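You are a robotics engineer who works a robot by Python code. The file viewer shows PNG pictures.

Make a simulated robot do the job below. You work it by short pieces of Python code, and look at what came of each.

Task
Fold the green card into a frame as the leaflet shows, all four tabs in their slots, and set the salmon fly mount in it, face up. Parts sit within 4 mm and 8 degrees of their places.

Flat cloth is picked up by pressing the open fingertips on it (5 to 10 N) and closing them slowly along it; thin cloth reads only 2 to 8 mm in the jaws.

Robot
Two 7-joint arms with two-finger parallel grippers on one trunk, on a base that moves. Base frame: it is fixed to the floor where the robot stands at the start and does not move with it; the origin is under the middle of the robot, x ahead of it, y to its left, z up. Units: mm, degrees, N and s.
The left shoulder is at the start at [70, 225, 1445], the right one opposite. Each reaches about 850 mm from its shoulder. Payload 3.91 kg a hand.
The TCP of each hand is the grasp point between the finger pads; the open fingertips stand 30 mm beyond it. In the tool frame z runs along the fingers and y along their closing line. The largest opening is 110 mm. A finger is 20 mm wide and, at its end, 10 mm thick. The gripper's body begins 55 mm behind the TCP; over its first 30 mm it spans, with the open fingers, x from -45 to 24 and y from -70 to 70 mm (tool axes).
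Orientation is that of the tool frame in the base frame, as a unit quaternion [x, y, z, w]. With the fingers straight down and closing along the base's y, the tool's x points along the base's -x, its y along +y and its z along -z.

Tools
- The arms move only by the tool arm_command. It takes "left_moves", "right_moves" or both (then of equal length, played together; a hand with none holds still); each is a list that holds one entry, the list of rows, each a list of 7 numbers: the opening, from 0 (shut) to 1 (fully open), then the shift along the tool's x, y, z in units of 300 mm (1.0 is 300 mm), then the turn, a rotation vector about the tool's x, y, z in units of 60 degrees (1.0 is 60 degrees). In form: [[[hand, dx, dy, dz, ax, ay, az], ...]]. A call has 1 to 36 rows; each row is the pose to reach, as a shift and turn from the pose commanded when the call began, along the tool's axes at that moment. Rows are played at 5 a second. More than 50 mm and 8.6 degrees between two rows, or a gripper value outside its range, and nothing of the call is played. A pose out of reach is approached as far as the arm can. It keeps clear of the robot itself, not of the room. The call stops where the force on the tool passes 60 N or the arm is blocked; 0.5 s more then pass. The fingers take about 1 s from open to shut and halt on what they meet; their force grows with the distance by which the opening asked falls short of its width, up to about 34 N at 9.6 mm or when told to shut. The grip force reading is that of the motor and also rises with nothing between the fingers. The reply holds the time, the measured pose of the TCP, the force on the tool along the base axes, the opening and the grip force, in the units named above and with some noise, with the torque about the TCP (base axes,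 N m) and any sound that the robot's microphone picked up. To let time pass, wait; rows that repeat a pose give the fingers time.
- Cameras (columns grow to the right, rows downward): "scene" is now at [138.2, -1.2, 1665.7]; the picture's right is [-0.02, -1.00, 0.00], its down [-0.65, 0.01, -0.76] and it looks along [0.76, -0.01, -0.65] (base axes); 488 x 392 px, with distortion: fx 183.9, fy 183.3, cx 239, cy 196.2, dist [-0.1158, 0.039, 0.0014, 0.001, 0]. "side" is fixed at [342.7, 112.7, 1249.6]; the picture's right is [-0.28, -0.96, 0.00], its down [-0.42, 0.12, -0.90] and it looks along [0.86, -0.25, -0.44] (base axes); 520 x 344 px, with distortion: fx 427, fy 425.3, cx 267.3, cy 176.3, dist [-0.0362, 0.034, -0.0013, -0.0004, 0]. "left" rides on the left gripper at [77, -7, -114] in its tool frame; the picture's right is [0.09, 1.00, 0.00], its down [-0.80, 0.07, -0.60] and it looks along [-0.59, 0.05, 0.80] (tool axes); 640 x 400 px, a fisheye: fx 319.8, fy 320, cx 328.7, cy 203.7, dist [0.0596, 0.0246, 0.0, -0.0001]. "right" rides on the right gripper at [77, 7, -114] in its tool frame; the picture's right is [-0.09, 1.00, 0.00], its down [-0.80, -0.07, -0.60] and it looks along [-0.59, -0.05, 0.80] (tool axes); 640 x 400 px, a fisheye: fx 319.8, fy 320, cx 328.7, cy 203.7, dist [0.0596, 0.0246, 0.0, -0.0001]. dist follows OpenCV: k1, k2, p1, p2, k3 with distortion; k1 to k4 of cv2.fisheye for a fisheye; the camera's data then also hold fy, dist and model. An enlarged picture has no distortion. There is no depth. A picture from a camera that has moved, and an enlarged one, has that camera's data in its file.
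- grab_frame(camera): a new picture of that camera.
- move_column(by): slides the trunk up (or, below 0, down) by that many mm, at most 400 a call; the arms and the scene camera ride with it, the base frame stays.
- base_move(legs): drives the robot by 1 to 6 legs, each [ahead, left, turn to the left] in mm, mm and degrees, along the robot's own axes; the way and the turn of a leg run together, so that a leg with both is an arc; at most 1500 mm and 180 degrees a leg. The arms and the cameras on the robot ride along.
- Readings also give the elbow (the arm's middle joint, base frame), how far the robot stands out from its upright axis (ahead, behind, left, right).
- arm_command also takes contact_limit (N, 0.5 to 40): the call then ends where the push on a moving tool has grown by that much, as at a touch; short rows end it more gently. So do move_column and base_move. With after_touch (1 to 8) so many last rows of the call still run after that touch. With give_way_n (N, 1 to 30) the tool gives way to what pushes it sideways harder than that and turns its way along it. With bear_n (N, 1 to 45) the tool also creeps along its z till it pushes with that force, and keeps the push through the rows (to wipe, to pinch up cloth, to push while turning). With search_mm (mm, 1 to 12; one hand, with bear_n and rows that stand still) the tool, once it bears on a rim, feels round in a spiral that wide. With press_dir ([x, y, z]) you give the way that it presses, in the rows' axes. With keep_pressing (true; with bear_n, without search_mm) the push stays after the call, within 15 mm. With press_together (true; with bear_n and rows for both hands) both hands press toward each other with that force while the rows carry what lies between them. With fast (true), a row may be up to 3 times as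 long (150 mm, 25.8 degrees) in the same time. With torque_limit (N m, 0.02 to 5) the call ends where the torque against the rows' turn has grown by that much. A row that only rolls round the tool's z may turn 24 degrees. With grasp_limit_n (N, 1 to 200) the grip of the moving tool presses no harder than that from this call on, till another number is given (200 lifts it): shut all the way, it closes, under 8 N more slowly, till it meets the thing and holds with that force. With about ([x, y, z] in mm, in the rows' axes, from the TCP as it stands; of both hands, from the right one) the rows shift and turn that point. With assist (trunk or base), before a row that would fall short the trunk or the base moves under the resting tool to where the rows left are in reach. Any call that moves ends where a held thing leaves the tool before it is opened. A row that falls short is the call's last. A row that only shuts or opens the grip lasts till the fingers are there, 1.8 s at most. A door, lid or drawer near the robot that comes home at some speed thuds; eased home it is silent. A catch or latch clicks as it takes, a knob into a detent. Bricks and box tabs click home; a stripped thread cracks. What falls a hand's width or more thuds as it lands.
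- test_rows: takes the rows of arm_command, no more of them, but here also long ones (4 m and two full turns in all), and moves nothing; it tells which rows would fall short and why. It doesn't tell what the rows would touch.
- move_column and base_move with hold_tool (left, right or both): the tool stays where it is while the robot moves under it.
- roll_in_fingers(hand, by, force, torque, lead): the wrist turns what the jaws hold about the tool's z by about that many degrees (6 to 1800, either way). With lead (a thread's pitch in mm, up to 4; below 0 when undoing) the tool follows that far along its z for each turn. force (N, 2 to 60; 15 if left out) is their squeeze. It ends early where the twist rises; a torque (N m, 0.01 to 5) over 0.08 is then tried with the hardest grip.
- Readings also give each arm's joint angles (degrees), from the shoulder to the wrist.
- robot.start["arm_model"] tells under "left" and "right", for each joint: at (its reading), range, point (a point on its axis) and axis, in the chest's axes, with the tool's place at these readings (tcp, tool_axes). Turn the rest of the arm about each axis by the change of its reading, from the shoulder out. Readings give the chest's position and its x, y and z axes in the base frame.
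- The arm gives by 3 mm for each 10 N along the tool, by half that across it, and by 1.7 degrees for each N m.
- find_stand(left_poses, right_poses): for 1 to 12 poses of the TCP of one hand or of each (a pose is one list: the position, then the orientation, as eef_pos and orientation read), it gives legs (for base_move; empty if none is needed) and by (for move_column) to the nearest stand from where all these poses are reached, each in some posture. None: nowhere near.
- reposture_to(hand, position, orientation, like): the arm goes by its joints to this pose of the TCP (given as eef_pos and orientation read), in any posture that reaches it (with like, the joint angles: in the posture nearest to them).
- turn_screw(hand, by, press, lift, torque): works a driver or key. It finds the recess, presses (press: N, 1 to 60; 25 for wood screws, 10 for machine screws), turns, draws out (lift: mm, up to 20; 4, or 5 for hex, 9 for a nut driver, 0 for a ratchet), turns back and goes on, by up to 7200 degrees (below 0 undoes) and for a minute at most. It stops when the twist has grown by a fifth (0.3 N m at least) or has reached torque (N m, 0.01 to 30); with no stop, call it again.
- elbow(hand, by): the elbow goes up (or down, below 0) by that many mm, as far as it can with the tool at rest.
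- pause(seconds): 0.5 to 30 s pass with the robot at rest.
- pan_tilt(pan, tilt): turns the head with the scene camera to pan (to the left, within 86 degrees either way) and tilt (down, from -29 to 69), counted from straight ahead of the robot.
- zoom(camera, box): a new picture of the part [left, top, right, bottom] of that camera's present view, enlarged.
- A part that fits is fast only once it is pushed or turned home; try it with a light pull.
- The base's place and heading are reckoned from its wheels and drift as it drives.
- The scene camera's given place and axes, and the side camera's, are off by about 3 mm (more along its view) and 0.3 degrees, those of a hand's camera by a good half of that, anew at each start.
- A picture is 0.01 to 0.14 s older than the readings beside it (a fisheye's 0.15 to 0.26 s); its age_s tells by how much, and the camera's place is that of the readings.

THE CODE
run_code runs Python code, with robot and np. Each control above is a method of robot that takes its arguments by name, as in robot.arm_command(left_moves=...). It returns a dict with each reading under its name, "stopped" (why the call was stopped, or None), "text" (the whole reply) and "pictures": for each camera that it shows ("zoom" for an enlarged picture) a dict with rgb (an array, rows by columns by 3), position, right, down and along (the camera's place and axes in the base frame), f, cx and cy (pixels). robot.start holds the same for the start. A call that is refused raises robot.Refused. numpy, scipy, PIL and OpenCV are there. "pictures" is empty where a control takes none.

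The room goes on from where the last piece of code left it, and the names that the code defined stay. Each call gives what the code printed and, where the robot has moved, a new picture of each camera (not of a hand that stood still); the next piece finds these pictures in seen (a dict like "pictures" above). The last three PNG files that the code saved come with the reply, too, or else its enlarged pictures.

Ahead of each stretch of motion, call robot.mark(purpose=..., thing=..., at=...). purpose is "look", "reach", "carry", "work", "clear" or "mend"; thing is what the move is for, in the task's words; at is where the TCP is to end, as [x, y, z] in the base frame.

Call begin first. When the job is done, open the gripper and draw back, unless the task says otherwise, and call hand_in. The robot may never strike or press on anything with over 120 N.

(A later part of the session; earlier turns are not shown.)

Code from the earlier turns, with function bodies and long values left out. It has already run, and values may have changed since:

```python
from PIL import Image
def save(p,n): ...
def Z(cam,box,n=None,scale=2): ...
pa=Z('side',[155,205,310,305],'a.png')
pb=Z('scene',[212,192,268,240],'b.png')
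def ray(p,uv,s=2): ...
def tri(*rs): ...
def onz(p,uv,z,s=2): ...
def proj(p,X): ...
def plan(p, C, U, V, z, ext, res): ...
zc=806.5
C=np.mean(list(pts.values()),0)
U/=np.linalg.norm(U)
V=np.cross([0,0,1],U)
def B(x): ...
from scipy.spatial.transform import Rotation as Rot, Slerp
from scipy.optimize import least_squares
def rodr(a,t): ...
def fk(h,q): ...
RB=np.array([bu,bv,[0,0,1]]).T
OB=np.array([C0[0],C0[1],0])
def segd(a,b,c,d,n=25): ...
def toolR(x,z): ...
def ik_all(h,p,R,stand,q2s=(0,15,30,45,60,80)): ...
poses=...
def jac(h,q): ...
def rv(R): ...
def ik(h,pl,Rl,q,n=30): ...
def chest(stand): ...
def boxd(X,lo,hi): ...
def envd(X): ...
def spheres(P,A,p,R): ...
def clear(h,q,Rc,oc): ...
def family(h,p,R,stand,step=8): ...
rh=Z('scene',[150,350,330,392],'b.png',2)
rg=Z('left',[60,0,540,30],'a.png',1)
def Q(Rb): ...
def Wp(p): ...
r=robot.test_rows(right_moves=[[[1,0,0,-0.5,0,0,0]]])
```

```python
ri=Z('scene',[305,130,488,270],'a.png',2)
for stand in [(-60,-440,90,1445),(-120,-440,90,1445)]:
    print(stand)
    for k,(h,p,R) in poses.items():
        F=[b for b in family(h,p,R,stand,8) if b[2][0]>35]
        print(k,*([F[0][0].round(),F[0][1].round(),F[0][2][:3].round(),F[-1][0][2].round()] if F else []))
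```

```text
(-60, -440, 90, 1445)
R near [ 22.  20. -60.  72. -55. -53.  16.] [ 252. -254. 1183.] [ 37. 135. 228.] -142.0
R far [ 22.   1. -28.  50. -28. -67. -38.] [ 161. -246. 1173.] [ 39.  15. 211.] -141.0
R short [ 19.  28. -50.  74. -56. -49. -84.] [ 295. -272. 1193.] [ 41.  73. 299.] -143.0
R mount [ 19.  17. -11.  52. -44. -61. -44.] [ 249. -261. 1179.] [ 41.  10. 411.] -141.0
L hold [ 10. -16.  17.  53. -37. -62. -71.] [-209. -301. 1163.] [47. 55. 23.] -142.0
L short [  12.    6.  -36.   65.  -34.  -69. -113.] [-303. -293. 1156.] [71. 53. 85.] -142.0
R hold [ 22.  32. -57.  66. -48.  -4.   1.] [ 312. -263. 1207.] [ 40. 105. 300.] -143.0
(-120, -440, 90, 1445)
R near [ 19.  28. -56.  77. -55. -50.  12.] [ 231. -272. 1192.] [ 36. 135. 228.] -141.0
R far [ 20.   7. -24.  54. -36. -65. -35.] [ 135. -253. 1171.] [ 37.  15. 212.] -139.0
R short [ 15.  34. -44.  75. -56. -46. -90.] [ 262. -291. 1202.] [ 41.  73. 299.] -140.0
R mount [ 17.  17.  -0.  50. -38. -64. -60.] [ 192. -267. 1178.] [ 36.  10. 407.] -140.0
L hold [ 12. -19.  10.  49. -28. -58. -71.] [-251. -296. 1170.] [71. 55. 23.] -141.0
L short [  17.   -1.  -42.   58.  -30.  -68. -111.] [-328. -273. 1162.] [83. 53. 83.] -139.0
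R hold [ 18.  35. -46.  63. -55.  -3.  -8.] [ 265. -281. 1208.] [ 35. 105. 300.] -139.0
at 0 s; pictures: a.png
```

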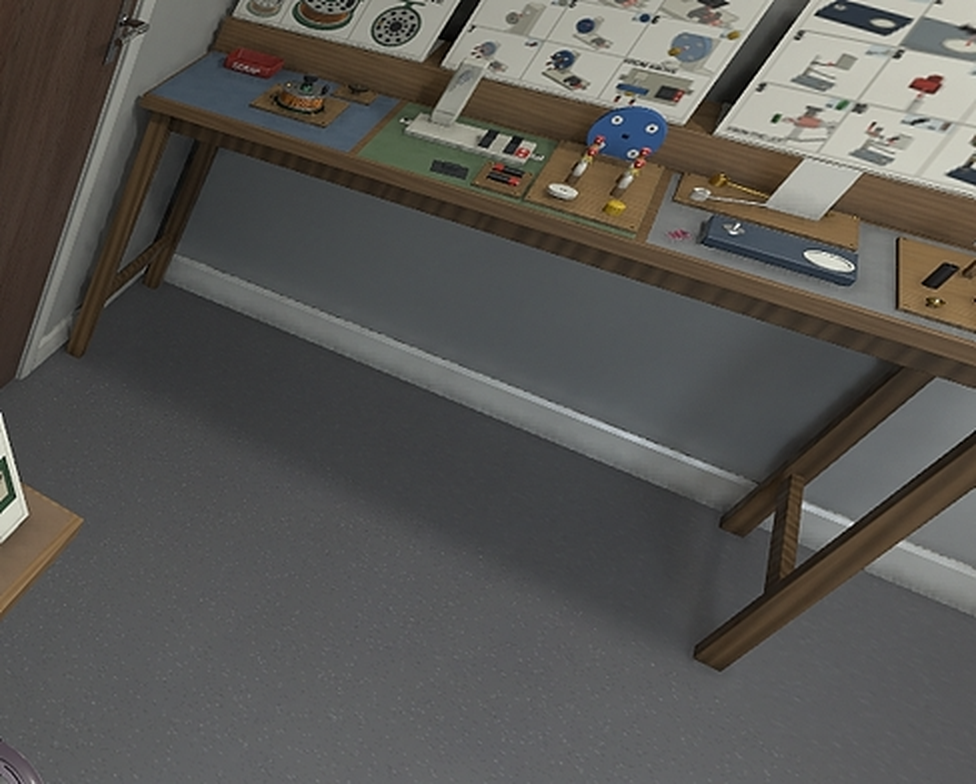

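```python
stand=(-80,-425,90,1445)
cy=np.radians(-6.36);cu=np.array([np.cos(cy),np.sin(cy),0]);cv=np.array([-np.sin(cy),np.cos(cy),0]);ez=np.array([0,0,1.])
def tilt(d,deg): return np.asarray(d,float)*np.sin(np.radians(deg))-ez*np.cos(np.radians(deg))
T={'right':(np.array([40,-60,1140.]),toolR(cu,-ez)),'left':(np.array([-190,-70,1080.]),toolR(-cu,tilt(cu,30)))}
for h,(p,R) in T.items():
    print(h)
    for b in family(h,p,R,stand,16): print('  ',b[0].round(),b[1].round(),b[2].round())
for k,(h,p,R) in {'Rn':('right',cu*5-cv*55+ez*835,toolR(cu,-ez)),'Lh':('left',-cu*70+ez*838,toolR(-cu,tilt(cu,30)))}.items():
    print(k)
    for b in family(h,p,R,stand,24): print('  ',b[0].round(),b[1].round(),b[2].round())
```

```text
right
left
Rn
   [  -6.  -12.  -18.   75.   39.  -68. -104.] [  74. -368. 1153.] [-19. 107. 205. 331.]
   [ -6.  -6. -22.  77.  26. -72. -87.] [ 106. -370. 1147.] [-26. 107. 206. 350.]
   [ -5.  -1. -25.  78.  11. -73. -70.] [ 132. -367. 1145.] [-26. 107. 209. 354.]
   [ -4.   3. -26.  78.  -5. -74. -52.] [ 154. -358. 1145.] [-24. 107. 213. 354.]
   [ -0.   7. -29.  77. -21. -73. -35.] [ 173. -342. 1146.] [-17. 107. 213. 354.]
   [  4.  11. -33.  75. -35. -70. -18.] [ 191. -319. 1151.] [ -6. 107. 213. 354.]
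   [ 10.  15. -41.  73. -46. -65.  -1.] [ 208. -290. 1159.] [ 10. 107. 213. 354.]
   [ 18.  18. -52.  72. -53. -57.  14.] [ 224. -255. 1174.] [ 33. 107. 213. 354.]
   [ 27.  21. -66.  71. -56. -49.  27.] [ 235. -218. 1194.] [ 62. 107. 212. 354.]
   [ 37.  22. -81.  71. -56. -39.  39.] [ 238. -182. 1219.] [ 91. 102. 209. 354.]
   [ 47.  21. -97.  72. -53. -30.  50.] [ 232. -149. 1248.] [ 95.  99. 207. 354.]
   [  56.   17. -113.   73.  -49.  -21.   61.] [ 217. -119. 1278.] [ 95. 100. 206. 354.]
   [  65.   12. -129.   74.  -42.  -13.   72.] [ 192.  -94. 1308.] [ 95. 104. 205. 354.]
   [  72.    4. -143.   76.  -34.   -6.   83.] [ 156.  -77. 1337.] [ 95. 107. 206. 354.]
Lh
   [  9. -19.  11.  56. -22. -68. -84.] [-209. -294. 1168.] [ 43.  41.  29. 181.]
   [ 11. -14.   5.  53. -35. -63. -67.] [-235. -284. 1162.] [ 64.  41.  29. 163.]
   [ 14.  -8.  -4.  50. -45. -56. -51.] [-264. -268. 1161.] [ 89.  41.  18. 150.]
   [ 18.  -2. -16.  47. -52. -46. -36.] [-291. -248. 1166.] [114.  41.   5. 146.]
   [ 22.   4. -31.  46. -54. -35. -24.] [-314. -227. 1175.] [136.  41.  -5. 148.]
   [ 28.   8. -46.  46. -54. -23. -12.] [-332. -205. 1188.] [154.  41. -15. 158.]
   [ 34.  11. -62.  48. -51. -13.  -0.] [-346. -184. 1204.] [159.  41.  -9. 176.]
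   [ 40.  13. -79.  50. -46.  -3.  12.] [-354. -162. 1222.] [159.  41.   2. 200.]
   [ 47.  14. -95.  52. -39.   5.  24.] [-357. -142. 1243.] [159.  41.  13. 225.]
   [  54.   13. -110.   55.  -29.   11.   36.] [-353. -122. 1265.] [159.  41.  21. 244.]
   [  60.   10. -125.   57.  -19.   15.   49.] [-342. -105. 1287.] [159.  41.  26. 258.]
   [  65.    6. -140.   58.   -7.   17.   62.] [-323.  -92. 1306.] [158.  41.  28. 267.]
at 0 s; pictures: none, as the robot has not moved
```

```python
def Rz(d): return rodr([0,0,1],np.radians(d))
def interp(wps,step=25,ang=5):
    out=[]
    for (p0,R0),(p1,R1) in zip(wps[:-1],wps[1:]):
        w=Rot.from_matrix(R0.T@R1).as_rotvec();n=max(1,int(np.ceil(max(np.linalg.norm(p1-p0)/step,np.degrees(np.linalg.norm(w))/ang))))
        out+=[(p0+(p1-p0)*i/n,R0@Rot.from_rotvec(w*i/n).as_matrix()) for i in range(1,n+1)]
    return out
def follow(h,q,path,Rc,oc,show=1):
    res=[]
    for i,(p,R) in enumerate(path):
        s=ik(h,Rc.T@(p-oc),Rc.T@R,q)
        if s is None: print('fail',p);break
        q=s[0];c=clear(h,q,Rc,oc);res.append((q,c))
        if show and (i%show==0 or i==len(path)-1): print('  ',p.round(),q.round(),(Rc@s[1][3]+oc).round(),c.round())
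    return res
Rc,oc=chest(stand)
Rn=(cu*10-cv*57+ez*835,toolR(cu,-ez));dl=Rz(10)@cu;Lh=(-cu*58+ez*838,toolR(-dl,tilt(dl,28)))
for b in family('left',*Lh,stand,24): print('  ',b[0].round(),b[1].round(),b[2].round())
qR=min(family('right',*Rn,stand,8),key=lambda b:abs(b[0][2]+100))[0]
qL=min(family('left',*Lh,stand,8),key=lambda b:abs(b[0][2]+10))[0]
TR=(np.array([30,-40,1135.]),toolR(cu,tilt([0,1,0],25)))
resR=follow('right',qR,interp([Rn,(Rn[0]+np.array([10,10,150]),toolR(cu,tilt([0,1,0],5))),TR],40),Rc,oc)
TL=(np.array([-190,-70,1085.]),Lh[1])
resL=follow('left',qL,interp([Lh,(np.array([-110,-30,960.]),Lh[1]),TL],40),Rc,oc)
```

```text
[  6. -15.   1.  59. -27. -60. -62.] [-227. -308. 1159.] [ 45.  49.  51. 168.]
   [  9.  -8.  -8.  57. -37. -54. -45.] [-259. -294. 1155.] [ 70.  49.  49. 149.]
   [ 13.  -2. -19.  55. -43. -46. -29.] [-290. -273. 1157.] [ 95.  49.  36. 138.]
   [ 18.   4. -33.  54. -47. -37. -15.] [-317. -249. 1165.] [119.  49.  23. 136.]
   [ 24.   9. -48.  54. -47. -27.  -2.] [-339. -222. 1179.] [138.  49.  12. 146.]
   [ 31.  13. -64.  54. -44. -18.  11.] [-354. -196. 1197.] [148.  49.  12. 166.]
   [ 39.  15. -80.  56. -40. -10.  23.] [-361. -169. 1218.] [148.  49.  19. 193.]
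   [ 47.  15. -97.  58. -33.  -3.  36.] [-362. -144. 1242.] [148.  49.  28. 220.]
   [  54.   13. -112.   59.  -25.    3.   49.] [-354. -121. 1267.] [148.  49.  37. 242.]
   [  61.    9. -128.   60.  -16.    7.   62.] [-338. -102. 1291.] [145.  49.  42. 259.]
   [  67.    4. -142.   61.   -6.    9.   75.] [-314.  -88. 1312.] [141.  49.  45. 270.]
   [  6. -55. 872.] [ 50.  25. -97.  81. -58. -32.  55.] [ 256. -145. 1264.] [ 94.  99. 218. 360.]
   [  9. -53. 910.] [ 52.  28. -95.  89. -63. -34.  60.] [ 270. -142. 1278.] [ 97.  98. 223. 363.]
   [ 11. -50. 948.] [ 55.  31. -92.  95. -69. -35.  65.] [ 282. -139. 1291.] [ 85.  97. 225. 366.]
   [ 14. -48. 985.] [ 58.  33. -90. 101. -74. -34.  70.] [ 290. -135. 1305.] [ 83.  98. 229. 372.]
   [  17.  -46. 1015.] [ 60.  35. -89. 108. -77. -37.  75.] [ 300. -135. 1316.] [ 83. 109. 240. 379.]
   [  20.  -45. 1045.] [ 62.  36. -88. 114. -81. -39.  80.] [ 307. -133. 1328.] [ 85. 112. 254. 387.]
   [  23.  -43. 1075.] [ 65.  37. -87. 119. -85. -40.  85.] [ 311. -131. 1340.] [ 93. 116. 271. 397.]
   [  27.  -42. 1105.] [ 68.  38. -86. 124. -90. -41.  91.] [ 314. -127. 1352.] [106. 121. 290. 408.]
   [  30.  -40. 1135.] [ 71.  38. -85. 128. -94. -41.  96.] [ 314. -122. 1365.] [123. 125. 311. 420.]
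   [-71.  -3. 868.] [  5.  -6.  -8.  67. -46. -58. -35.] [-271. -311. 1150.] [ 83.  58.  44. 140.]
   [-84. -12. 899.] [  2.  -7.  -4.  76. -54. -64. -31.] [-266. -329. 1149.] [ 88.  67.  46. 141.]
   [-97. -21. 930.] [ -1. -11.   2.  83. -64. -70. -26.] [-251. -342. 1150.] [ 91.  76.  49. 148.]
   [-110.  -30.  960.] [ -1. -18.  12.  88. -78. -79. -21.] [-218. -343. 1158.] [ 88.  85.  54. 164.]
   [-130.  -40.  991.] [  10.  -42.   46.   93.  -98. -104.  -29.] [-116. -305. 1217.] [ 74.  95.  69. 192.]
   [-150.  -50. 1022.] [  12.  -51.   54.  104.  -87. -111.  -48.] [ -82. -303. 1251.] [ 95. 105.  70. 194.]
   [-170.  -60. 1054.] [  16.  -57.   60.  113.  -80. -115.  -61.] [ -63. -297. 1277.] [103. 115.  87. 205.]
   [-190.  -70. 1085.] [  20.  -60.   63.  121.  -73. -120.  -71.] [ -53. -292. 1295.] [122. 125. 114. 220.]
at 0 s; pictures: none, as the robot has not moved
```

```python
qR=min(family('right',*Rn,stand,8),key=lambda b:abs(b[0][2]+110))[0]
qL=min(family('left',*Lh,stand,8),key=lambda b:abs(b[0][2]+112))[0]
TR=(np.array([40,-10,1125.]),toolR(cu,tilt([-0.3,0.954,0],35)))
MR=(np.array([15,-35,980.]),toolR(cu,tilt([-0.3,0.954,0],12)))
resR=follow('right',qR,interp([Rn,MR,TR],40),Rc,oc)
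TL=(np.array([-170,-40,1075.]),toolR(-dl,tilt([0.707,0.707,0],35)))
ML=(np.array([-100,-20,950.]),Lh[1])
resL=follow('left',qL,interp([Lh,ML,TL],40),Rc,oc)
# joint-space way from the start postures
st=robot.start
def cur_chest(r): return RB.T@np.array(r['chest axes']).T, RB.T@(np.array(r['chest position'])-OB)
Rc0,oc0=cur_chest(st)
for h,q1 in(('right',resR[-1][0]),('left',resL[-1][0])):
    q0=np.array(st[h+'_joint angles'])
    for t in np.linspace(0,1,6):
        q=q0+(q1-q0)*t;print(h,(Rc0@fk(h,q)[0]+oc0).round(),clear(h,q,Rc0,oc0).round())
def arc(a,b):
    th=np.radians(b[2]-a[2]);d=Rz(a[2])[:2,:2].T@(np.array(b[:2])-a[:2])
    if abs(th)<1e-4: return [d[0],d[1],0]
    M=np.array([[np.sin(th),np.cos(th)-1],[1-np.cos(th),np.sin(th)]])/th;w=np.linalg.solve(M,d);return [w[0],w[1],np.degrees(th)]
a0=np.r_[B([-2.3,0,0])[:2],47.3];leg=arc(a0,(-80,-425,90));print(leg)
x=a0.copy()
for i in range(100):
    x[:2]+=Rz(x[2]+leg[2]/200)[:2,:2]@np.array(leg[:2])/100;x[2]+=leg[2]/100
    if i%10==9: print(x.round(),clear('right',resR[-1][0],*chest([*x,1445])).round(),clear('left',resL[-1][0],*chest([*x,1445])).round())
```

```text
[  6. -52. 871.] [  57.   24. -108.   83.  -51.  -27.   60.] [ 251. -124. 1288.] [ 93. 104. 221. 362.]
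   [  9. -46. 908.] [  60.   28. -107.   91.  -53.  -30.   63.] [ 271. -123. 1306.] [ 93. 105. 225. 366.]
   [ 12. -41. 944.] [  64.   32. -106.   99.  -56.  -32.   66.] [ 289. -123. 1323.] [ 90. 103. 229. 371.]
   [ 15. -35. 980.] [  67.   36. -104.  105.  -58.  -34.   68.] [ 304. -125. 1340.] [ 85. 101. 235. 378.]
   [  20.  -30. 1009.] [  69.   39. -104.  111.  -58.  -37.   68.] [ 321. -132. 1354.] [ 86. 102. 247. 388.]
   [  25.  -25. 1038.] [  71.   43. -103.  117.  -57.  -40.   68.] [ 337. -140. 1367.] [ 92. 104. 263. 400.]
   [  30.  -20. 1067.] [  74.   47. -102.  122.  -56.  -43.   67.] [ 352. -150. 1380.] [102. 106. 282. 412.]
   [  35.  -15. 1096.] [  76.   51. -101.  127.  -54.  -45.   65.] [ 366. -161. 1391.] [113. 108. 298. 425.]
   [  40.  -10. 1125.] [  78.   55. -101.  131.  -53.  -46.   63.] [ 380. -175. 1402.] [127. 110. 311. 440.]
   [-68.  -0. 866.] [  58.   18. -112.   69.  -27.   -0.   50.] [-382. -116. 1284.] [154.  55.  47. 251.]
   [-79.  -7. 894.] [  61.   23. -112.   78.  -28.   -3.   52.] [-407. -115. 1301.] [147.  62.  45. 260.]
   [-89. -13. 922.] [  63.   28. -111.   85.  -31.   -5.   53.] [-429. -116. 1317.] [132.  68.  45. 255.]
   [-100.  -20.  950.] [  66.   32. -110.   92.  -33.   -6.   55.] [-450. -120. 1333.] [120.  75.  47. 245.]
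   [-114.  -24.  975.] [  69.   38. -111.  101.  -32.  -12.   54.] [-473. -129. 1348.] [106.  86.  57. 233.]
   [-128.  -28. 1000.] [  71.   43. -112.  108.  -30.  -18.   52.] [-495. -140. 1362.] [ 97.  96.  75. 225.]
   [-142.  -32. 1025.] [  73.   48. -112.  115.  -29.  -23.   50.] [-515. -154. 1375.] [ 92. 105.  87. 220.]
   [-156.  -36. 1050.] [  75.   53. -113.  122.  -28.  -28.   47.] [-533. -171. 1387.] [ 89. 115. 104. 218.]
   [-170.  -40. 1075.] [  77.   58. -114.  128.  -26.  -33.   43.] [-551. -191. 1398.] [ 92. 125. 127. 220.]
right [-256. -475.  999.] [211. 523. 440. 139.]
right [-241. -360. 1119.] [214. 443. 390. 172.]
right [-283. -310. 1194.] [261. 429. 403. 206.]
right [-320. -319. 1200.] [284. 450. 429. 202.]
right [-311. -376. 1163.] [287. 490. 466. 202.]
right [-269. -468. 1124.] [301. 560. 511. 234.]
left [-545. -403. 1050.] [391. 451. 381. 114.]
left [-420. -405. 1113.] [351. 467. 414. 169.]
left [-360. -440. 1149.] [340. 417. 457. 201.]
left [-355. -454. 1136.] [340. 339. 418. 177.]
left [-387. -418. 1100.] [326. 291. 401. 136.]
left [-443. -348. 1075.] [323. 275. 331. 107.]
[np.float64(466.3268628053089), np.float64(-434.3705707962792), np.float64(42.7)]
[-578. -688.   52.] [262. 529. 484. 227.] [287. 287. 321. 103.]
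[-515. -676.   56.] [221. 493. 454. 229.] [249. 293. 307.  98.]
[-454. -659.   60.] [186. 453. 425. 240.] [214. 297. 290.  96.]
[-394. -638.   64.] [160. 410. 399. 260.] [182. 299. 265.  97.]
[-335. -613.   69.] [139. 365. 376. 287.] [157. 293. 240. 104.]
[-279. -583.   73.] [108. 318. 356. 317.] [143. 262. 214. 118.]
[-225. -549.   77.] [ 78. 268. 340. 345.] [108. 230. 188. 139.]
[-173. -511.   81.] [ 64. 217. 330. 374.] [ 81. 196. 163. 167.]
[-125. -470.   86.] [ 85. 164. 321. 406.] [ 74. 161. 142. 193.]
[ -80. -425.   90.] [127. 110. 311. 440.] [ 92. 125. 127. 220.]
at 0 s; pictures: none, as the robot has not moved
```

```python
TR=(np.array([90,-10,1125.]),toolR(cu,tilt([-0.3,0.954,0],35)))
resR=follow('right',qR,interp([Rn,MR,TR],40),Rc,oc,0);print(resR[-1])
S=dict(st)
def upd(r):
    S.update({k:v for k,v in r.items() if k!='pictures'});return r
def repo(h,q,purpose,thing):
    p,R,_,_=fk(h,q);A=np.array(S['chest axes']).T;pw=A@p+np.array(S['chest position'])
    robot.mark(purpose=purpose,thing=thing,at=pw.tolist())
    return upd(robot.reposture_to(hand=h,position=pw.tolist(),orientation=Rot.from_matrix(A@R).as_quat().tolist(),like=[float(x) for x in q]))
for h,q in(('right',resR[-1][0]),('left',resL[-1][0])):
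    try: r=repo(h,q,'reach','green card');print(r['text'])
    except robot.Refused as e: print('refused',h,e);break
```

```text
(array([  78. ,   68.2, -102.5,  133.7,  -43.5,  -41.3,   49.1]), array([126.9, 109.8, 353. , 483.8]))
time: 4.2
left_eef_pos: [278.7, 127.2, 1048.6]
left_orientation: [0.0, 1.0, 0.0, -0.001]
left_ft_force: [-0.5, 0.4, -0.4]
left_ft_torque: [0.01, 0.0, -0.04]
left_opening: 110.0
left_finger_force: 0.0
left_joint angles: [-26.8, 9.9, -20.8, 132.6, -3.9, -104.3, 26.7]
left_elbow: [-47.2, 269.2, 1168.4]
right_eef_pos: [417.3, -170.3, 1124.4]
right_orientation: [-0.659, 0.689, -0.133, 0.271]
right_ft_force: [-0.2, -0.3, -0.9]
right_ft_torque: [0.01, 0.03, 0.01]
right_opening: 110.3
right_finger_force: 0.1
right_joint angles: [80.2, 68.5, -105.0, 134.4, -42.7, -41.5, 49.5]
right_elbow: [195.4, -498.6, 1417.5]
trunk travel left (down, up): [-940.0, 0.0]
robot x, y, heading: [-2.3, 0.1, 0.0]
stands out: [488.0, 265.0, 333.0, 566.0]
chest position: [3.0, -1.2, 1444.2]
chest axes: [[1.0, 0.0, -0.0021], [0.0, 1.0, 0.0009], [0.0021, -0.0009, 1.0]]
head pan, tilt: [-1.0, 40.1]
time: 8.6
left_eef_pos: [388.3, 88.8, 1073.6]
left_orientation: [0.686, 0.664, 0.004, 0.298]
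left_ft_force: [0.2, -0.4, 0.4]
left_ft_torque: [-0.01, -0.05, -0.01]
left_opening: 110.0
left_finger_force: 0.0
left_joint angles: [73.1, 59.1, -109.7, 128.3, -27.0, -33.5, 41.9]
left_elbow: [231.6, 474.2, 1390.2]
right_eef_pos: [416.8, -169.8, 1124.2]
right_orientation: [-0.659, 0.689, -0.133, 0.271]
right_ft_force: [-0.1, -0.8, 0.2]
right_ft_torque: [-0.01, 0.0, 0.01]
right_opening: 110.3
right_finger_force: 0.0
right_joint angles: [80.1, 68.5, -105.0, 134.6, -42.5, -41.7, 49.4]
right_elbow: [195.4, -498.6, 1417.5]
trunk travel left (down, up): [-940.0, 0.0]
robot x, y, heading: [-2.3, 0.1, 0.0]
stands out: [488.0, 265.0, 542.0, 565.0]
chest position: [4.3, -0.3, 1445.4]
chest axes: [[1.0, 0.0, -0.0032], [0.0, 1.0, 0.0002], [0.0032, -0.0002, 1.0]]
head pan, tilt: [-1.0, 40.1]
at 9 s; pictures: scene, right, left, side
```

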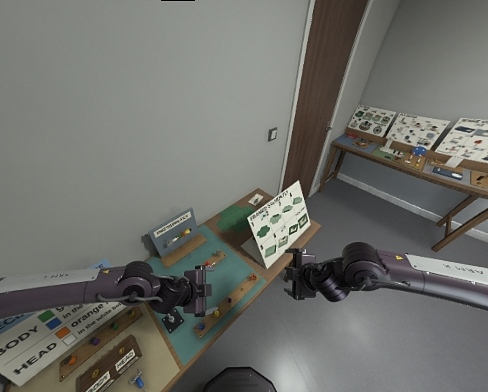

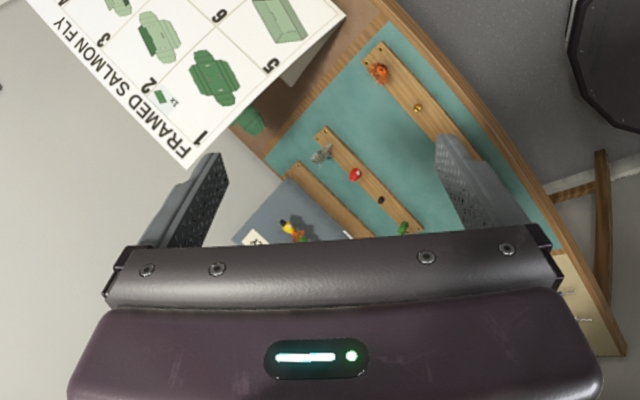

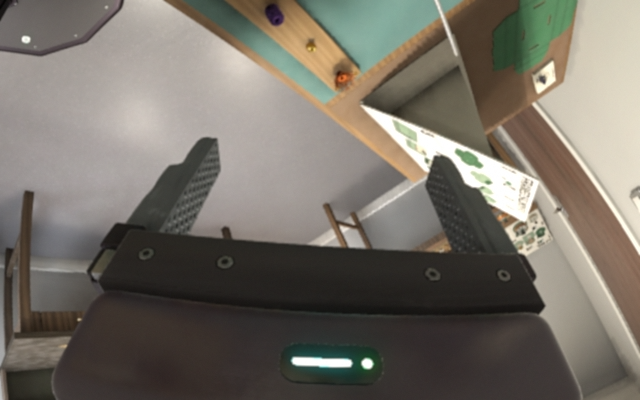

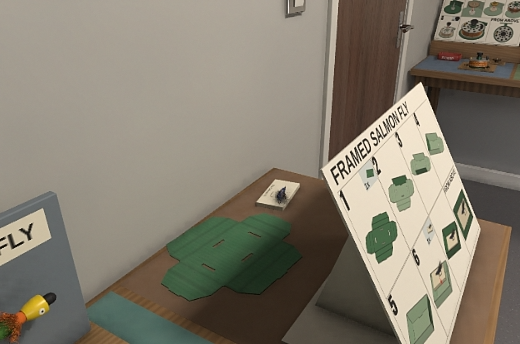

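```python
_sph=spheres
def spheres(P,A,p,R,w=110):
    X,r=_sph(P,A,p,R);F=[p+R@np.array([0,y*(w/2+6),z]) for y in(-1,1) for z in(22,-10,-40)]
    return np.vstack([X,F]),np.r_[r,[12]*6]
def meas(h): return RB.T@(np.array(S[h+'_eef_pos'])-OB), RB.T@Rot.from_quat(S[h+'_orientation']).as_matrix()
CMD={h:meas(h) for h in('left','right')};OP={'left':110.,'right':110.}
def rows(h,path):
    p0,R0=CMD[h];out=[]
    for e in path:
        p,R=e[0],e[1];w=e[2] if len(e)>2 else OP[h]
        out.append([float(np.clip(w/110,0,1))]+(R0.T@(p-p0)/300).tolist()+(np.degrees(Rot.from_matrix(R0.T@R).as_rotvec())/60).tolist())
    return [out]
def status(hs=('left','right')):
    Rc,oc=cur_chest(S)
    for h in hs:
        p,R=meas(h);q=np.array(S[h+'_joint angles'])
        print(h,'p',p,'err',p-CMD[h][0],np.degrees(rv(R@CMD[h][1].T)),'F',RB.T@np.array(S[h+'_ft_force']),'T',1000*RB.T@np.array(S[h+'_ft_torque']),'w',S[h+'_opening'],S[h+'_finger_force'],'\n     q',q.round(),'clr',clear(h,q,Rc,oc).round())
def go(left=None,right=None,purpose=None,thing='green card',quiet=False,test=False,**kw):
    P={h:list(x) for h,x in(('left',left),('right',right)) if x is not None}
    n=max(len(x) for x in P.values())
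    for h in P: P[h]+= [P[h][-1]]*(n-len(P[h]))
    a={h+'_moves':rows(h,x) for h,x in P.items()}
    if test: r=robot.test_rows(**a);print(r['text']);return r
    if purpose: robot.mark(purpose=purpose,thing=thing,at=Wp(P['right' if 'right' in P else 'left'][-1][0]).tolist())
    r=upd(robot.arm_command(**a,**kw))
    for h,x in P.items():
        CMD[h]=(x[-1][0].copy(),x[-1][1].copy())
        if len(x[-1])>2: OP[h]=x[-1][2]
        if r['stopped']: CMD[h]=meas(h)
    if r['stopped']: print('STOPPED',r['stopped'])
    ex=[l for l in r['text'].split('\n') if not l.startswith(('time','left_','right_','trunk travel','robot x','stands out','chest','head pan'))]
    if ex: print('TEXT',ex)
    if not quiet: print('t',r['time'],'chest z',S['chest position'][2]);status()
    return r
p,R=CMD['right']
r=go(right=interp([(p,R),(p+Rz(47.3)@np.array([15,0,45.]),R)],12),left=[(*CMD['left'],0)],purpose='reach')
robot.mark(purpose='reach',thing='green card',at=Wp([90,5,1170]).tolist())
r=upd(robot.base_move(legs=[[float(x*0.55) for x in leg]]));print(r['text']);print(B(S['chest position']))
```

```text
TEXT ["left joints allow a turn about the tool's z of: [230.0, -140.0]", "right joints allow a turn about the tool's z of: [110.0, -240.0]"]
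t 9.8 chest z 1445.4
left p [-441.7 -347.6 1073.7] err [-0.2 -0.1  0.1] [ 0.2 -0.  -0.2] F [ 0.2 -0.4  0.2] T [ 28.3   1.1 -30. ] w 2.9 0.0 
     q [  73.   59. -110.  128.  -27.  -34.   42.] clr [268. 277. 334.  63.]
right p [-220.9 -490.8 1170.9] err [1.1 0.1 1.7] [0. 0. 0.] F [0.5 0.6 0.6] T [ 14.1   0.6 -20. ] w 110.3 0.0 
     q [ 86.  68. -99. 136. -56. -35.  60.] clr [258. 561. 507. 246.]
time: 12.6
left_eef_pos: [610.3, 54.5, 1073.7]
left_orientation: [0.538, 0.788, 0.066, 0.291]
left_ft_force: [0.5, -0.4, 0.4]
left_ft_torque: [0.01, 0.0, 0.01]
left_opening: 0.0
left_finger_force: 26.4
left_joint angles: [73.0, 59.2, -109.7, 128.4, -26.8, -33.8, 41.7]
left_elbow: [311.7, 346.1, 1387.9]
right_eef_pos: [755.4, -163.6, 1169.5]
right_orientation: [0.786, -0.542, 0.075, -0.288]
right_ft_force: [0.2, 0.0, 0.0]
right_ft_torque: [0.0, 0.02, 0.03]
right_opening: 110.3
right_finger_force: 0.1
right_joint angles: [86.3, 67.2, -98.6, 135.6, -56.1, -34.8, 60.0]
right_elbow: [671.3, -552.5, 1434.2]
trunk travel left (down, up): [-940.0, 0.0]
robot x, y, heading: [290.1, -181.6, 23.2]
stands out: [505.0, 265.0, 542.0, 560.0]
chest position: [294.9, -179.1, 1444.9]
chest axes: [[0.9178, 0.3971, -0.004], [-0.3971, 0.9178, 0.0006], [0.0039, 0.001, 1.0]]
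head pan, tilt: [-1.0, 40.1]
[-308.  -597.9 1444.9]
at 13 s; pictures: scene, right, left, side
```

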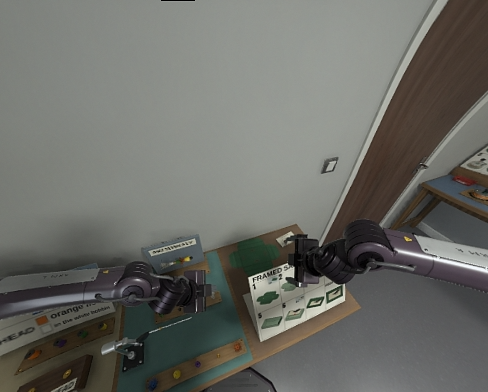

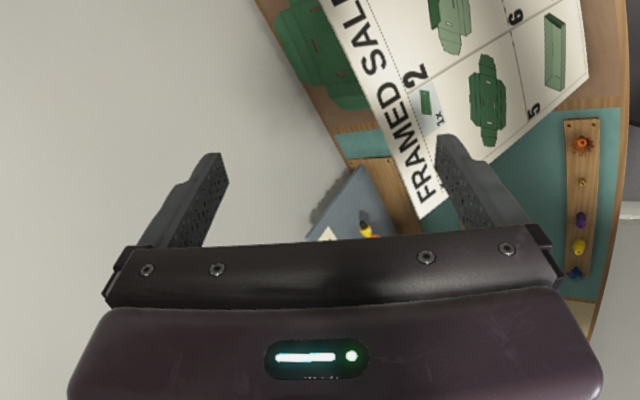

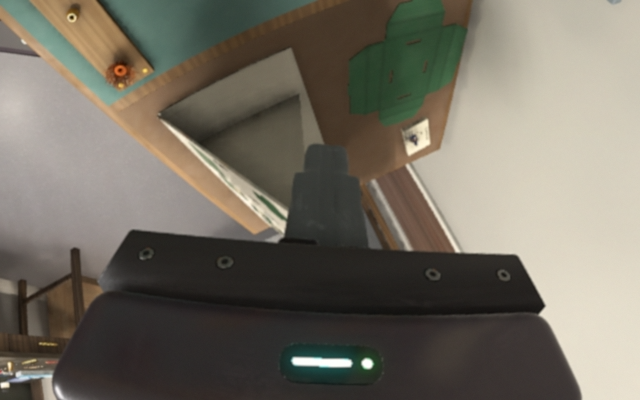

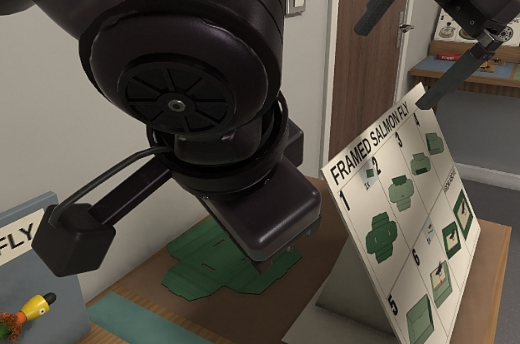

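```python
def grab(c): return robot.grab_frame(camera=c)['pictures'][c]
def Zat(cam,pb_,half,n=None,scale=1):
    g=grab(cam);c=proj(g,Wp(pb_));H,Wd=g['rgb'].shape[:2]
    box=[max(0,c[0]-half),max(0,c[1]-half*0.66),min(Wd,c[0]+half),min(H,c[1]+half*0.66)]
    return Z(cam,[float(x) for x in box],n,scale)
p1=Zat('scene',[0,0,806],45)
Image.fromarray(np.clip(plan(p1,C,U,V,zc,(-150,150,-125,125),3)*1.6,0,255).astype(np.uint8)).save('a.png')
p2=Z('left',[285,130,365,200],'b.png',1)
g=seen['side'];pw=np.array(S['left_eef_pos']);Rw=Rot.from_quat(S['left_orientation']).as_matrix()
for t in([77,-7,-114],[95,-7,-138],[105,-7,-125],[0,0,-190],[0,0,-110]): print(t,proj(g,pw+Rw@np.array(t)))
```

```text
[77, -7, -114] [ 95.4 239.2]
[95, -7, -138] [ 33.2 244.6]
[105, -7, -125] [ 27.9 268.9]
[0, 0, -190] [188.4  27. ]
[0, 0, -110] [220.4 145.6]
at 13 s; pictures: a.png, b.png
```

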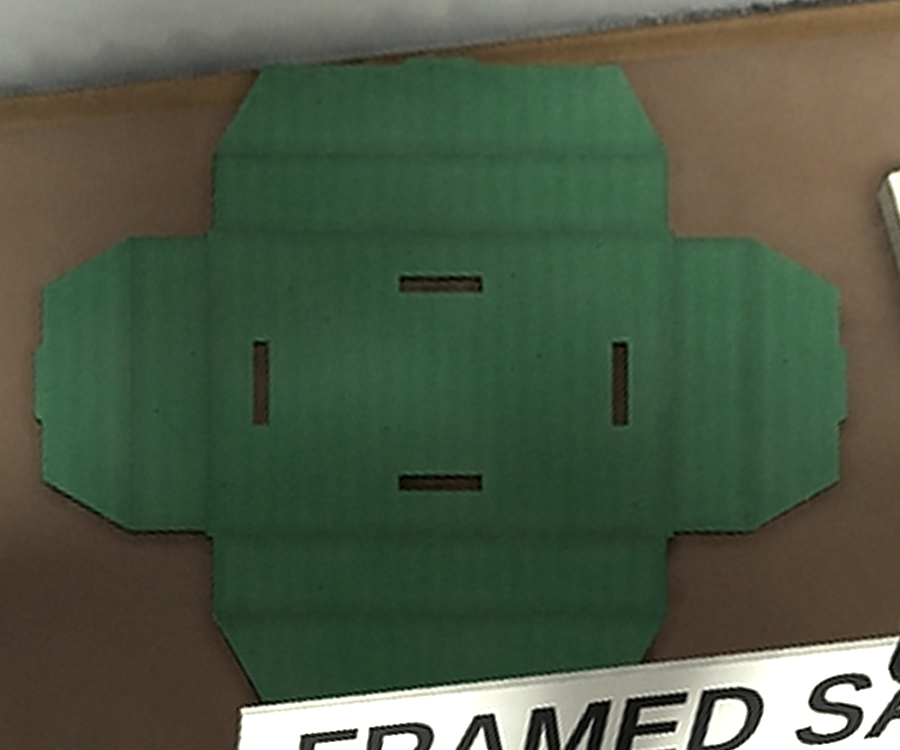

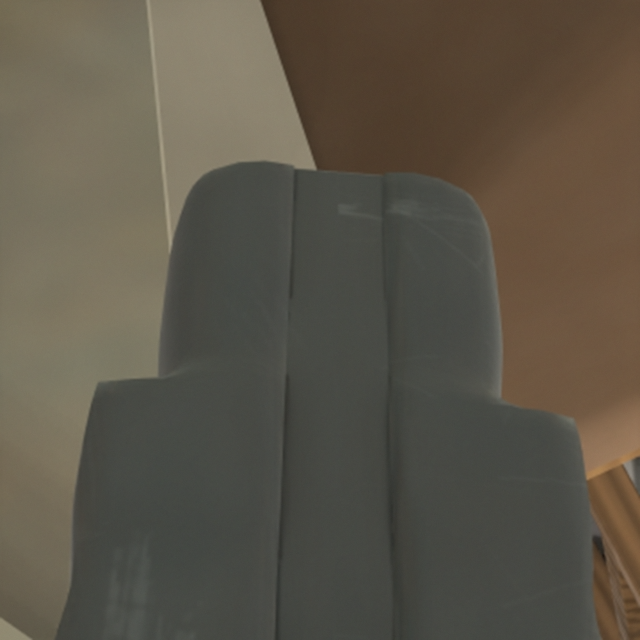

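```python
x,y,hd=S['robot x, y, heading'];a1=np.r_[B([x,y,0])[:2],47.3+hd];leg=arc(a1,(-83,-428,90));print(leg)
x=a1.copy()
for i in range(100):
    x[:2]+=Rz(x[2]+leg[2]/200)[:2,:2]@np.array(leg[:2])/100;x[2]+=leg[2]/100
    if i%20==19: print(x.round(),[clear(h,np.array(S[h+'_joint angles']),*chest([*x,1445])).round() for h in('right','left')])
robot.mark(purpose='reach',thing='green card',at=Wp([90,5,1170]).tolist())
r=upd(robot.base_move(legs=[[float(x) for x in leg]]));print(r['stopped'],B(S['chest position']),S['robot x, y, heading'])
robot.mark(purpose='look',thing='green card',at=S['right_eef_pos'])
r=upd(robot.pan_tilt(pan=-15,tilt=66))
CMD={h:meas(h) for h in('left','right')};status()
```

```text
[np.float64(211.90657546237398), np.float64(-194.40650164865164), np.float64(19.5)]
[-260. -574.   74.] [array([ 52., 262., 370., 389.]), array([100., 235., 164., 125.])]
[-212. -542.   78.] [array([ 44., 211., 362., 416.]), array([ 80., 202., 138., 145.])]
[-166. -507.   82.] [array([ 73., 158., 351., 444.]), array([ 75., 167., 116., 170.])]
[-123. -469.   86.] [array([115., 105., 343., 472.]), array([ 72., 131., 101., 192.])]
[ -83. -428.   90.] [array([159.,  51., 340., 501.]), array([ 88.,  95.,  94., 215.])]
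None [ -87.5 -422.7 1446.1] [568.7, -223.4, 42.4]
left p [-177.1  -39.7 1072.5] err [0. 0. 0.] [0. 0. 0.] F [-0.3 -0.7 -0.1] T [  8.5 -35.   30. ] w 0.0 26.7 
     q [  73.   59. -110.  128.  -27.  -34.   42.] clr [ 91.  92.  89. 215.]
right p [  82.1    4.4 1168.2] err [0. 0. 0.] [0. 0. 0.] F [ 0.  -0.3 -0.4] T [ 21.5  -6.2 -10. ] w 110.3 0.1 
     q [ 86.  67. -99. 135. -56. -35.  60.] clr [161.  48. 335. 498.]
at 16 s; pictures: scene, right, left, side
```

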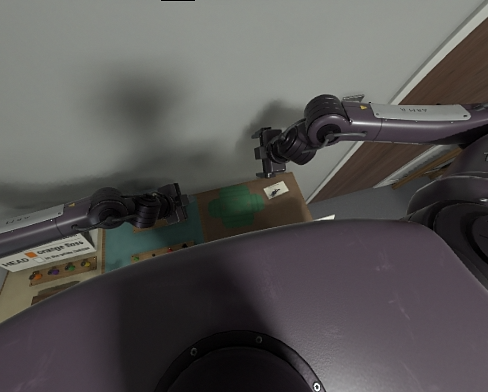

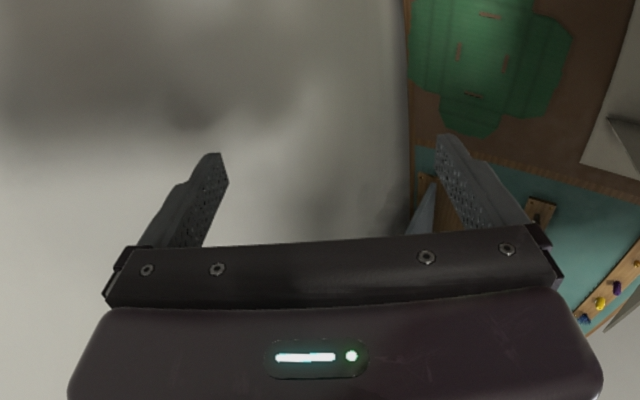

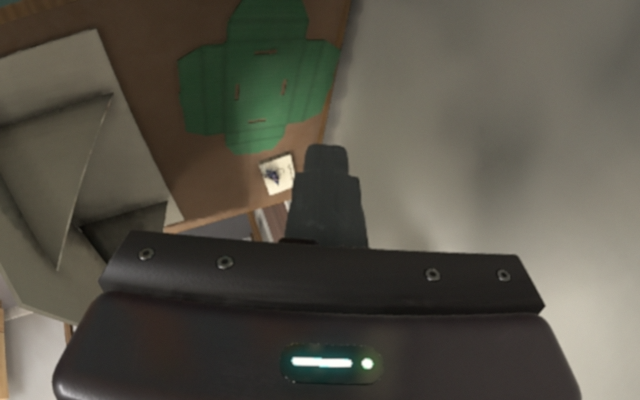

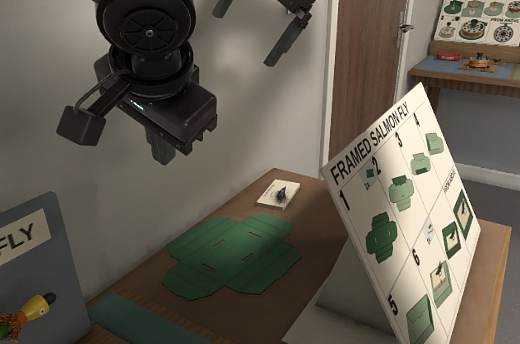

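```python
from scipy.ndimage import map_coordinates, gaussian_filter1d
def edges_model(d,which='NFLR'):
    Lw,Lt,Ltab,Sw,St,Stab=d;E=[]
    for s,k in((1,'F'),(-1,'N')):
        if k in which:
            for t in(1,-1): E+=[((t*Lw,s*55),(t*Lw,s*74),(t,0)),((t*16,s*Lt),(t*56,s*Lt),(0,s))]
            E+=[((-9,s*Ltab),(9,s*Ltab),(0,s))]
    for s,k in((1,'R'),(-1,'L')):
        if k in which:
            for t in(1,-1): E+=[((s*82,t*Sw),(s*101,t*Sw),(0,t)),((s*St,t*15),(s*St,t*30),(s,0))]
            E+=[((s*Stab,-9),(s*Stab,9),(s,0))]
    X=np.vstack([np.array(a)+np.linspace(0,1,8)[:,None]*(np.array(b)-a) for a,b,n in E]);N=np.vstack([[n]*8 for a,b,n in E])
    return np.c_[X,np.zeros(len(X))],np.c_[N,np.zeros(len(X))]
def c2w(X,x): return (np.asarray(X,float)@Rz(x[3]).T+np.array(x[:3]))@RB.T+OB
def find_edges(p,x,d,rng,which):
    X,N=edges_model(d,which);im=p['rgb'].astype(float);g=(im[...,1]-im[...,0]);ts=np.arange(-rng,rng,0.05);obs=[];ok=[]
    for a,n in zip(X,N):
        uv=proj(p,c2w(a+ts[:,None]*n,x));ins=uv.min()>1 and uv[:,0].max()<g.shape[1]-2 and uv[:,1].max()<g.shape[0]-2
        pr=map_coordinates(g,[uv[:,1],uv[:,0]],order=1);dd=-gaussian_filter1d(pr,8,order=1,mode='nearest');i=np.argmax(dd)
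        obs.append(uv[i]);ok.append(ins and pr[:10].mean()>8 and pr[:10].mean()-pr[-10:].mean()>12 and 5<i<len(ts)-5)
    return np.array(obs),np.array(ok)
def back(p,uv,x):
    D=p['along']+np.outer((uv[:,0]-p['cx'])/p['f'],p['right'])+np.outer((uv[:,1]-p['cy'])/p['f'],p['down'])
    Xw=p['position']+D*((x[2]-p['position'][2])/D[:,2])[:,None];return ((Xw-OB)@RB-np.array(x[:3]))@Rz(x[3])
DIM=np.array([76,106.2,108.7,48.8,133.4,135.9])
def fit_card(ps,x0,which='NFLR',free=(0,1,2,3),rngs=(9,4,1.8),dims=False):
    x=np.array(x0,float);d=DIM.copy();free=list(free)
    for rng in rngs:
        O=[find_edges(p,x,d,rng,which) for p in ps]
        def f(y):
            xx=x.copy();xx[free]=y[:len(free)];X,N=edges_model(y[len(free):] if dims else d,which)
            return np.concatenate([((back(p,o,xx)-X)*N).sum(1)[k] for p,(o,k) in zip(ps,O)])
        s=least_squares(f,np.r_[x[free],d] if dims else x[free],loss='soft_l1',f_scale=0.15);x[free]=s.x[:len(free)]
        if dims: d=s.x[len(free):]
    return (x,round(float(np.median(np.abs(s.fun))),2),len(s.fun))+((d,) if dims else ())
np.set_printoptions(precision=2)
x0=[0,0,806.5,-6.36]
print('side0',fit_card([pa],x0,free=(0,1,3),dims=True));print('scene0',fit_card([pb],x0,free=(0,1,3),dims=True))
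ps_=Zat('scene',[0,0,806],40);pl_=Zat('left',[-30,0,806],110,'a.png');pr_=Zat('right',[0,0,806],115,'b.png')
for n,p in(('scene',ps_),('left',pl_),('right',pr_)): print(n,fit_card([p],[-4,-4,806.5,-6.4]),fit_card([p],[-4,-4,806.5,-6.4],free=(0,1,3))[0])
print(fit_card([ps_,pl_,pr_],[-4,-4,806.5,-6.4],dims=True))
Image.fromarray(np.clip(plan(ps_,C,U,V,zc,(-150,150,-125,125),3)*1.6,0,255).astype(np.uint8)).save('c.png')
print(seen['side']['position'])
```

```text
side0 (array([  0.03,   0.12, 806.5 ,  -6.19]), 0.14, 160, array([ 76.25, 106.2 , 108.68,  49.06, 133.57, 136.12]))
scene0 (array([ -0.17,   0.03, 806.5 ,  -6.18]), 0.11, 138, array([ 76.09, 106.36, 108.87,  49.1 , 133.15, 135.68]))
scene (array([ -3.53,  -3.63, 804.96,  -6.81]), 0.27, 160) [ -3.66  -4.2  806.5   -6.79]
left (array([ -0.72,  -1.12, 802.84,  -6.93]), 0.15, 160) [ -4.86  -2.   806.5   -6.94]
right (array([ -2.96,   1.08, 803.43,  -6.76]), 0.21, 160) [ -1.7    0.68 806.5   -6.77]
(array([ -2.77,  -1.77, 804.98,  -6.91]), 0.18, 350, array([ 75.57, 105.43, 107.96,  48.7 , 132.65, 135.16]))
[ 342.7  112.7 1249.6]
at 16 s; pictures: a.png, b.png, c.png
```

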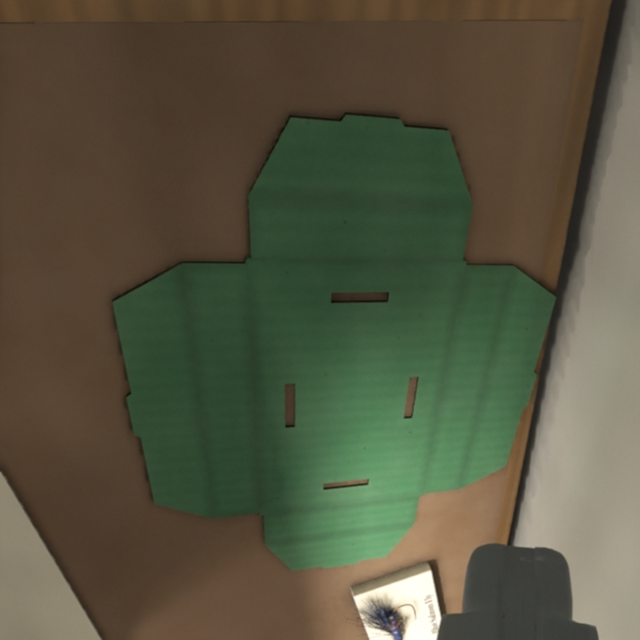

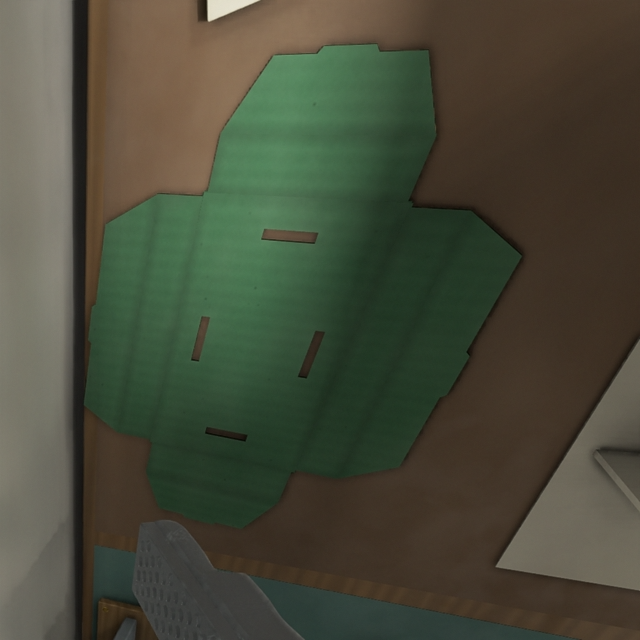

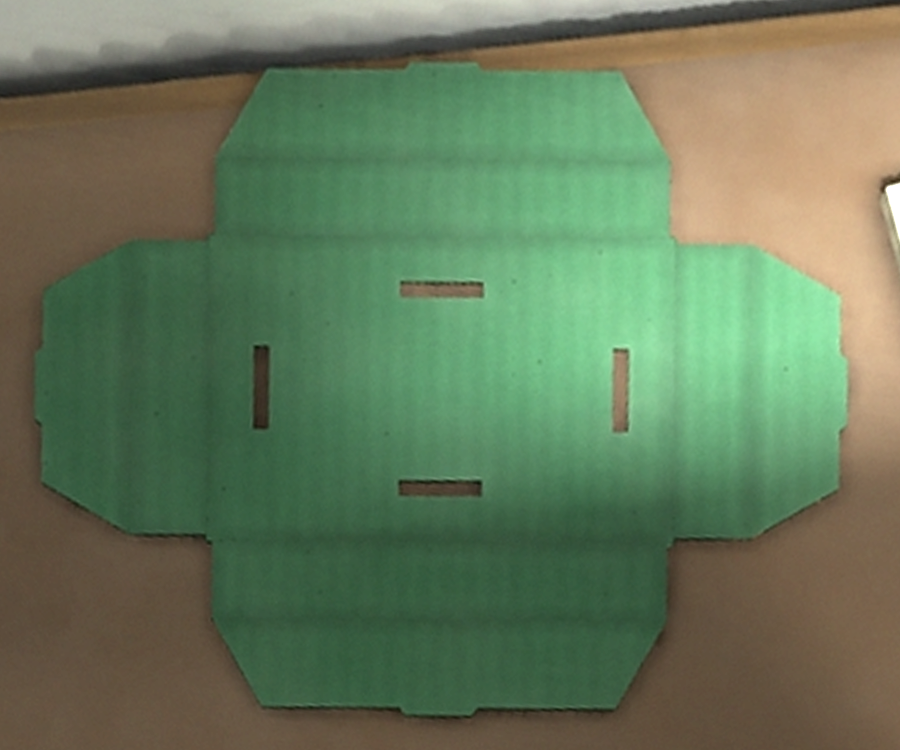

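```python
DIM=np.array([75.6,105.45,107.95,48.7,132.65,135.15])
CARD=np.array([-2.5,-1,805.,-6.85])
def cax(): return Rz(CARD[3])[:,0],Rz(CARD[3])[:,1]
def cp(u,v,z=0): return CARD[:3]+Rz(CARD[3])@np.array([u,v,z],float)
def at(point,R,tp): return (np.asarray(point,float)-R@np.array(tp,float),R)
from scipy.interpolate import PchipInterpolator
def smooth(wps,n,ease=True):
    # flowing path through poses (p,R[,w])
    R0=wps[0][1];Y=np.array([np.r_[w[0],Rot.from_matrix(R0.T@w[1]).as_rotvec()*150,(w[2] if len(w)>2 else 0)] for w in wps])
    s=np.r_[0,np.cumsum(np.maximum(np.linalg.norm(np.diff(Y[:,:6],axis=0),axis=1),0.5))];f=PchipInterpolator(s/s[-1],Y)
    t=np.arange(1,n+1)/n
    if ease: t=0.35*t+0.65*(3*t*t-2*t**3)
    return [(y[:3],R0@Rot.from_rotvec(y[3:6]/150).as_matrix())+((y[6],) if len(wps[0])>2 else ()) for y in f(t)]
cu,cv=cax();dl=Rz(4)@cu
RLh=toolR(-dl,tilt(dl,29));RRn=toolR(cu,tilt(cv,1.3))
Lhov=at(cp(-53,0,15),RLh,[10,0,30]);Rhov=at(cp(26,-110.5,15),RRn,[0,55,30])
PL=smooth([CMD['left'],(np.array([-112,-15,950.]),RLh),Lhov],18);PR=smooth([CMD['right'],(np.array([40,-40,990.]),toolR(cu,tilt([-0.3,0.954,0],13))),Rhov],18)
Rc,oc=cur_chest(S)
follow('left',S['left_joint angles'],PL,Rc,oc,6);follow('right',S['right_joint angles'],PR,Rc,oc,6)
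r=go(PL,PR,test=True)
if 'short' not in r['text']: r=go(PL[:10],PR[:10],purpose='reach')
```

```text
[-174.  -39. 1068.] [  73.   58. -109.  126.  -28.  -31.   43.] [-556. -190. 1387.] [ 94.  87.  86. 217.]
   [-138.  -25.  999.] [  70.   42. -108.  104.  -36.   -8.   49.] [-500. -138. 1359.] [109.  76.  55. 236.]
   [-88.  -5. 904.] [  61.   24. -109.   77.  -32.    1.   45.] [-418. -113. 1303.] [132.  57.  26. 266.]
   [-61.   6. 851.] [  56.   13. -111.   60.  -29.    6.   43.] [-363. -116. 1272.] [120.  46.  37. 250.]
   [  80.    2. 1161.] [ 85.  66. -99. 134. -56. -35.  60.] [ 402. -217. 1430.] [156.  48. 331. 492.]
   [  55.  -26. 1060.] [  77.   51. -105.  122.  -57.  -36.   66.] [ 360. -163. 1393.] [100.  74. 299. 431.]
   [ 28. -51. 924.] [  64.   34. -110.   98.  -52.  -30.   64.] [ 289. -128. 1325.] [ 90. 101. 245. 382.]
   [ 17. -60. 851.] [  57.   24. -112.   81.  -49.  -25.   60.] [ 243. -125. 1286.] [ 57. 107. 226. 367.]
every row is in reach
TEXT ["left joints allow a turn about the tool's z of: [240.0, -180.0]", "right joints allow a turn about the tool's z of: [120.0, -260.0]"]
t 19.6 chest z 1445.5
left p [-112.99  -14.59  953.3 ] err [-0.22  0.71  1.84] [ 0.03 -0.01 -0.06] F [ 0.15 -0.14  0.  ] T [-13.56 -14.7  -20.  ] w 0.0 26.7 
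     q [  66.   33. -108.   91.  -36.   -2.   48.] clr [124.  68.  26. 253.]
right p [ 40.06 -40.28 991.  ] err [-0.06 -0.39  0.39] [-0.07  0.33  0.15] F [ 0.23 -0.49 -0.2 ] T [-22.62  34.47  40.  ] w 110.3 0.0 
     q [  70.   43. -107.  112.  -55.  -34.   66.] clr [ 77.  91. 263. 401.]
at 20 s; pictures: scene, right, left, side
```

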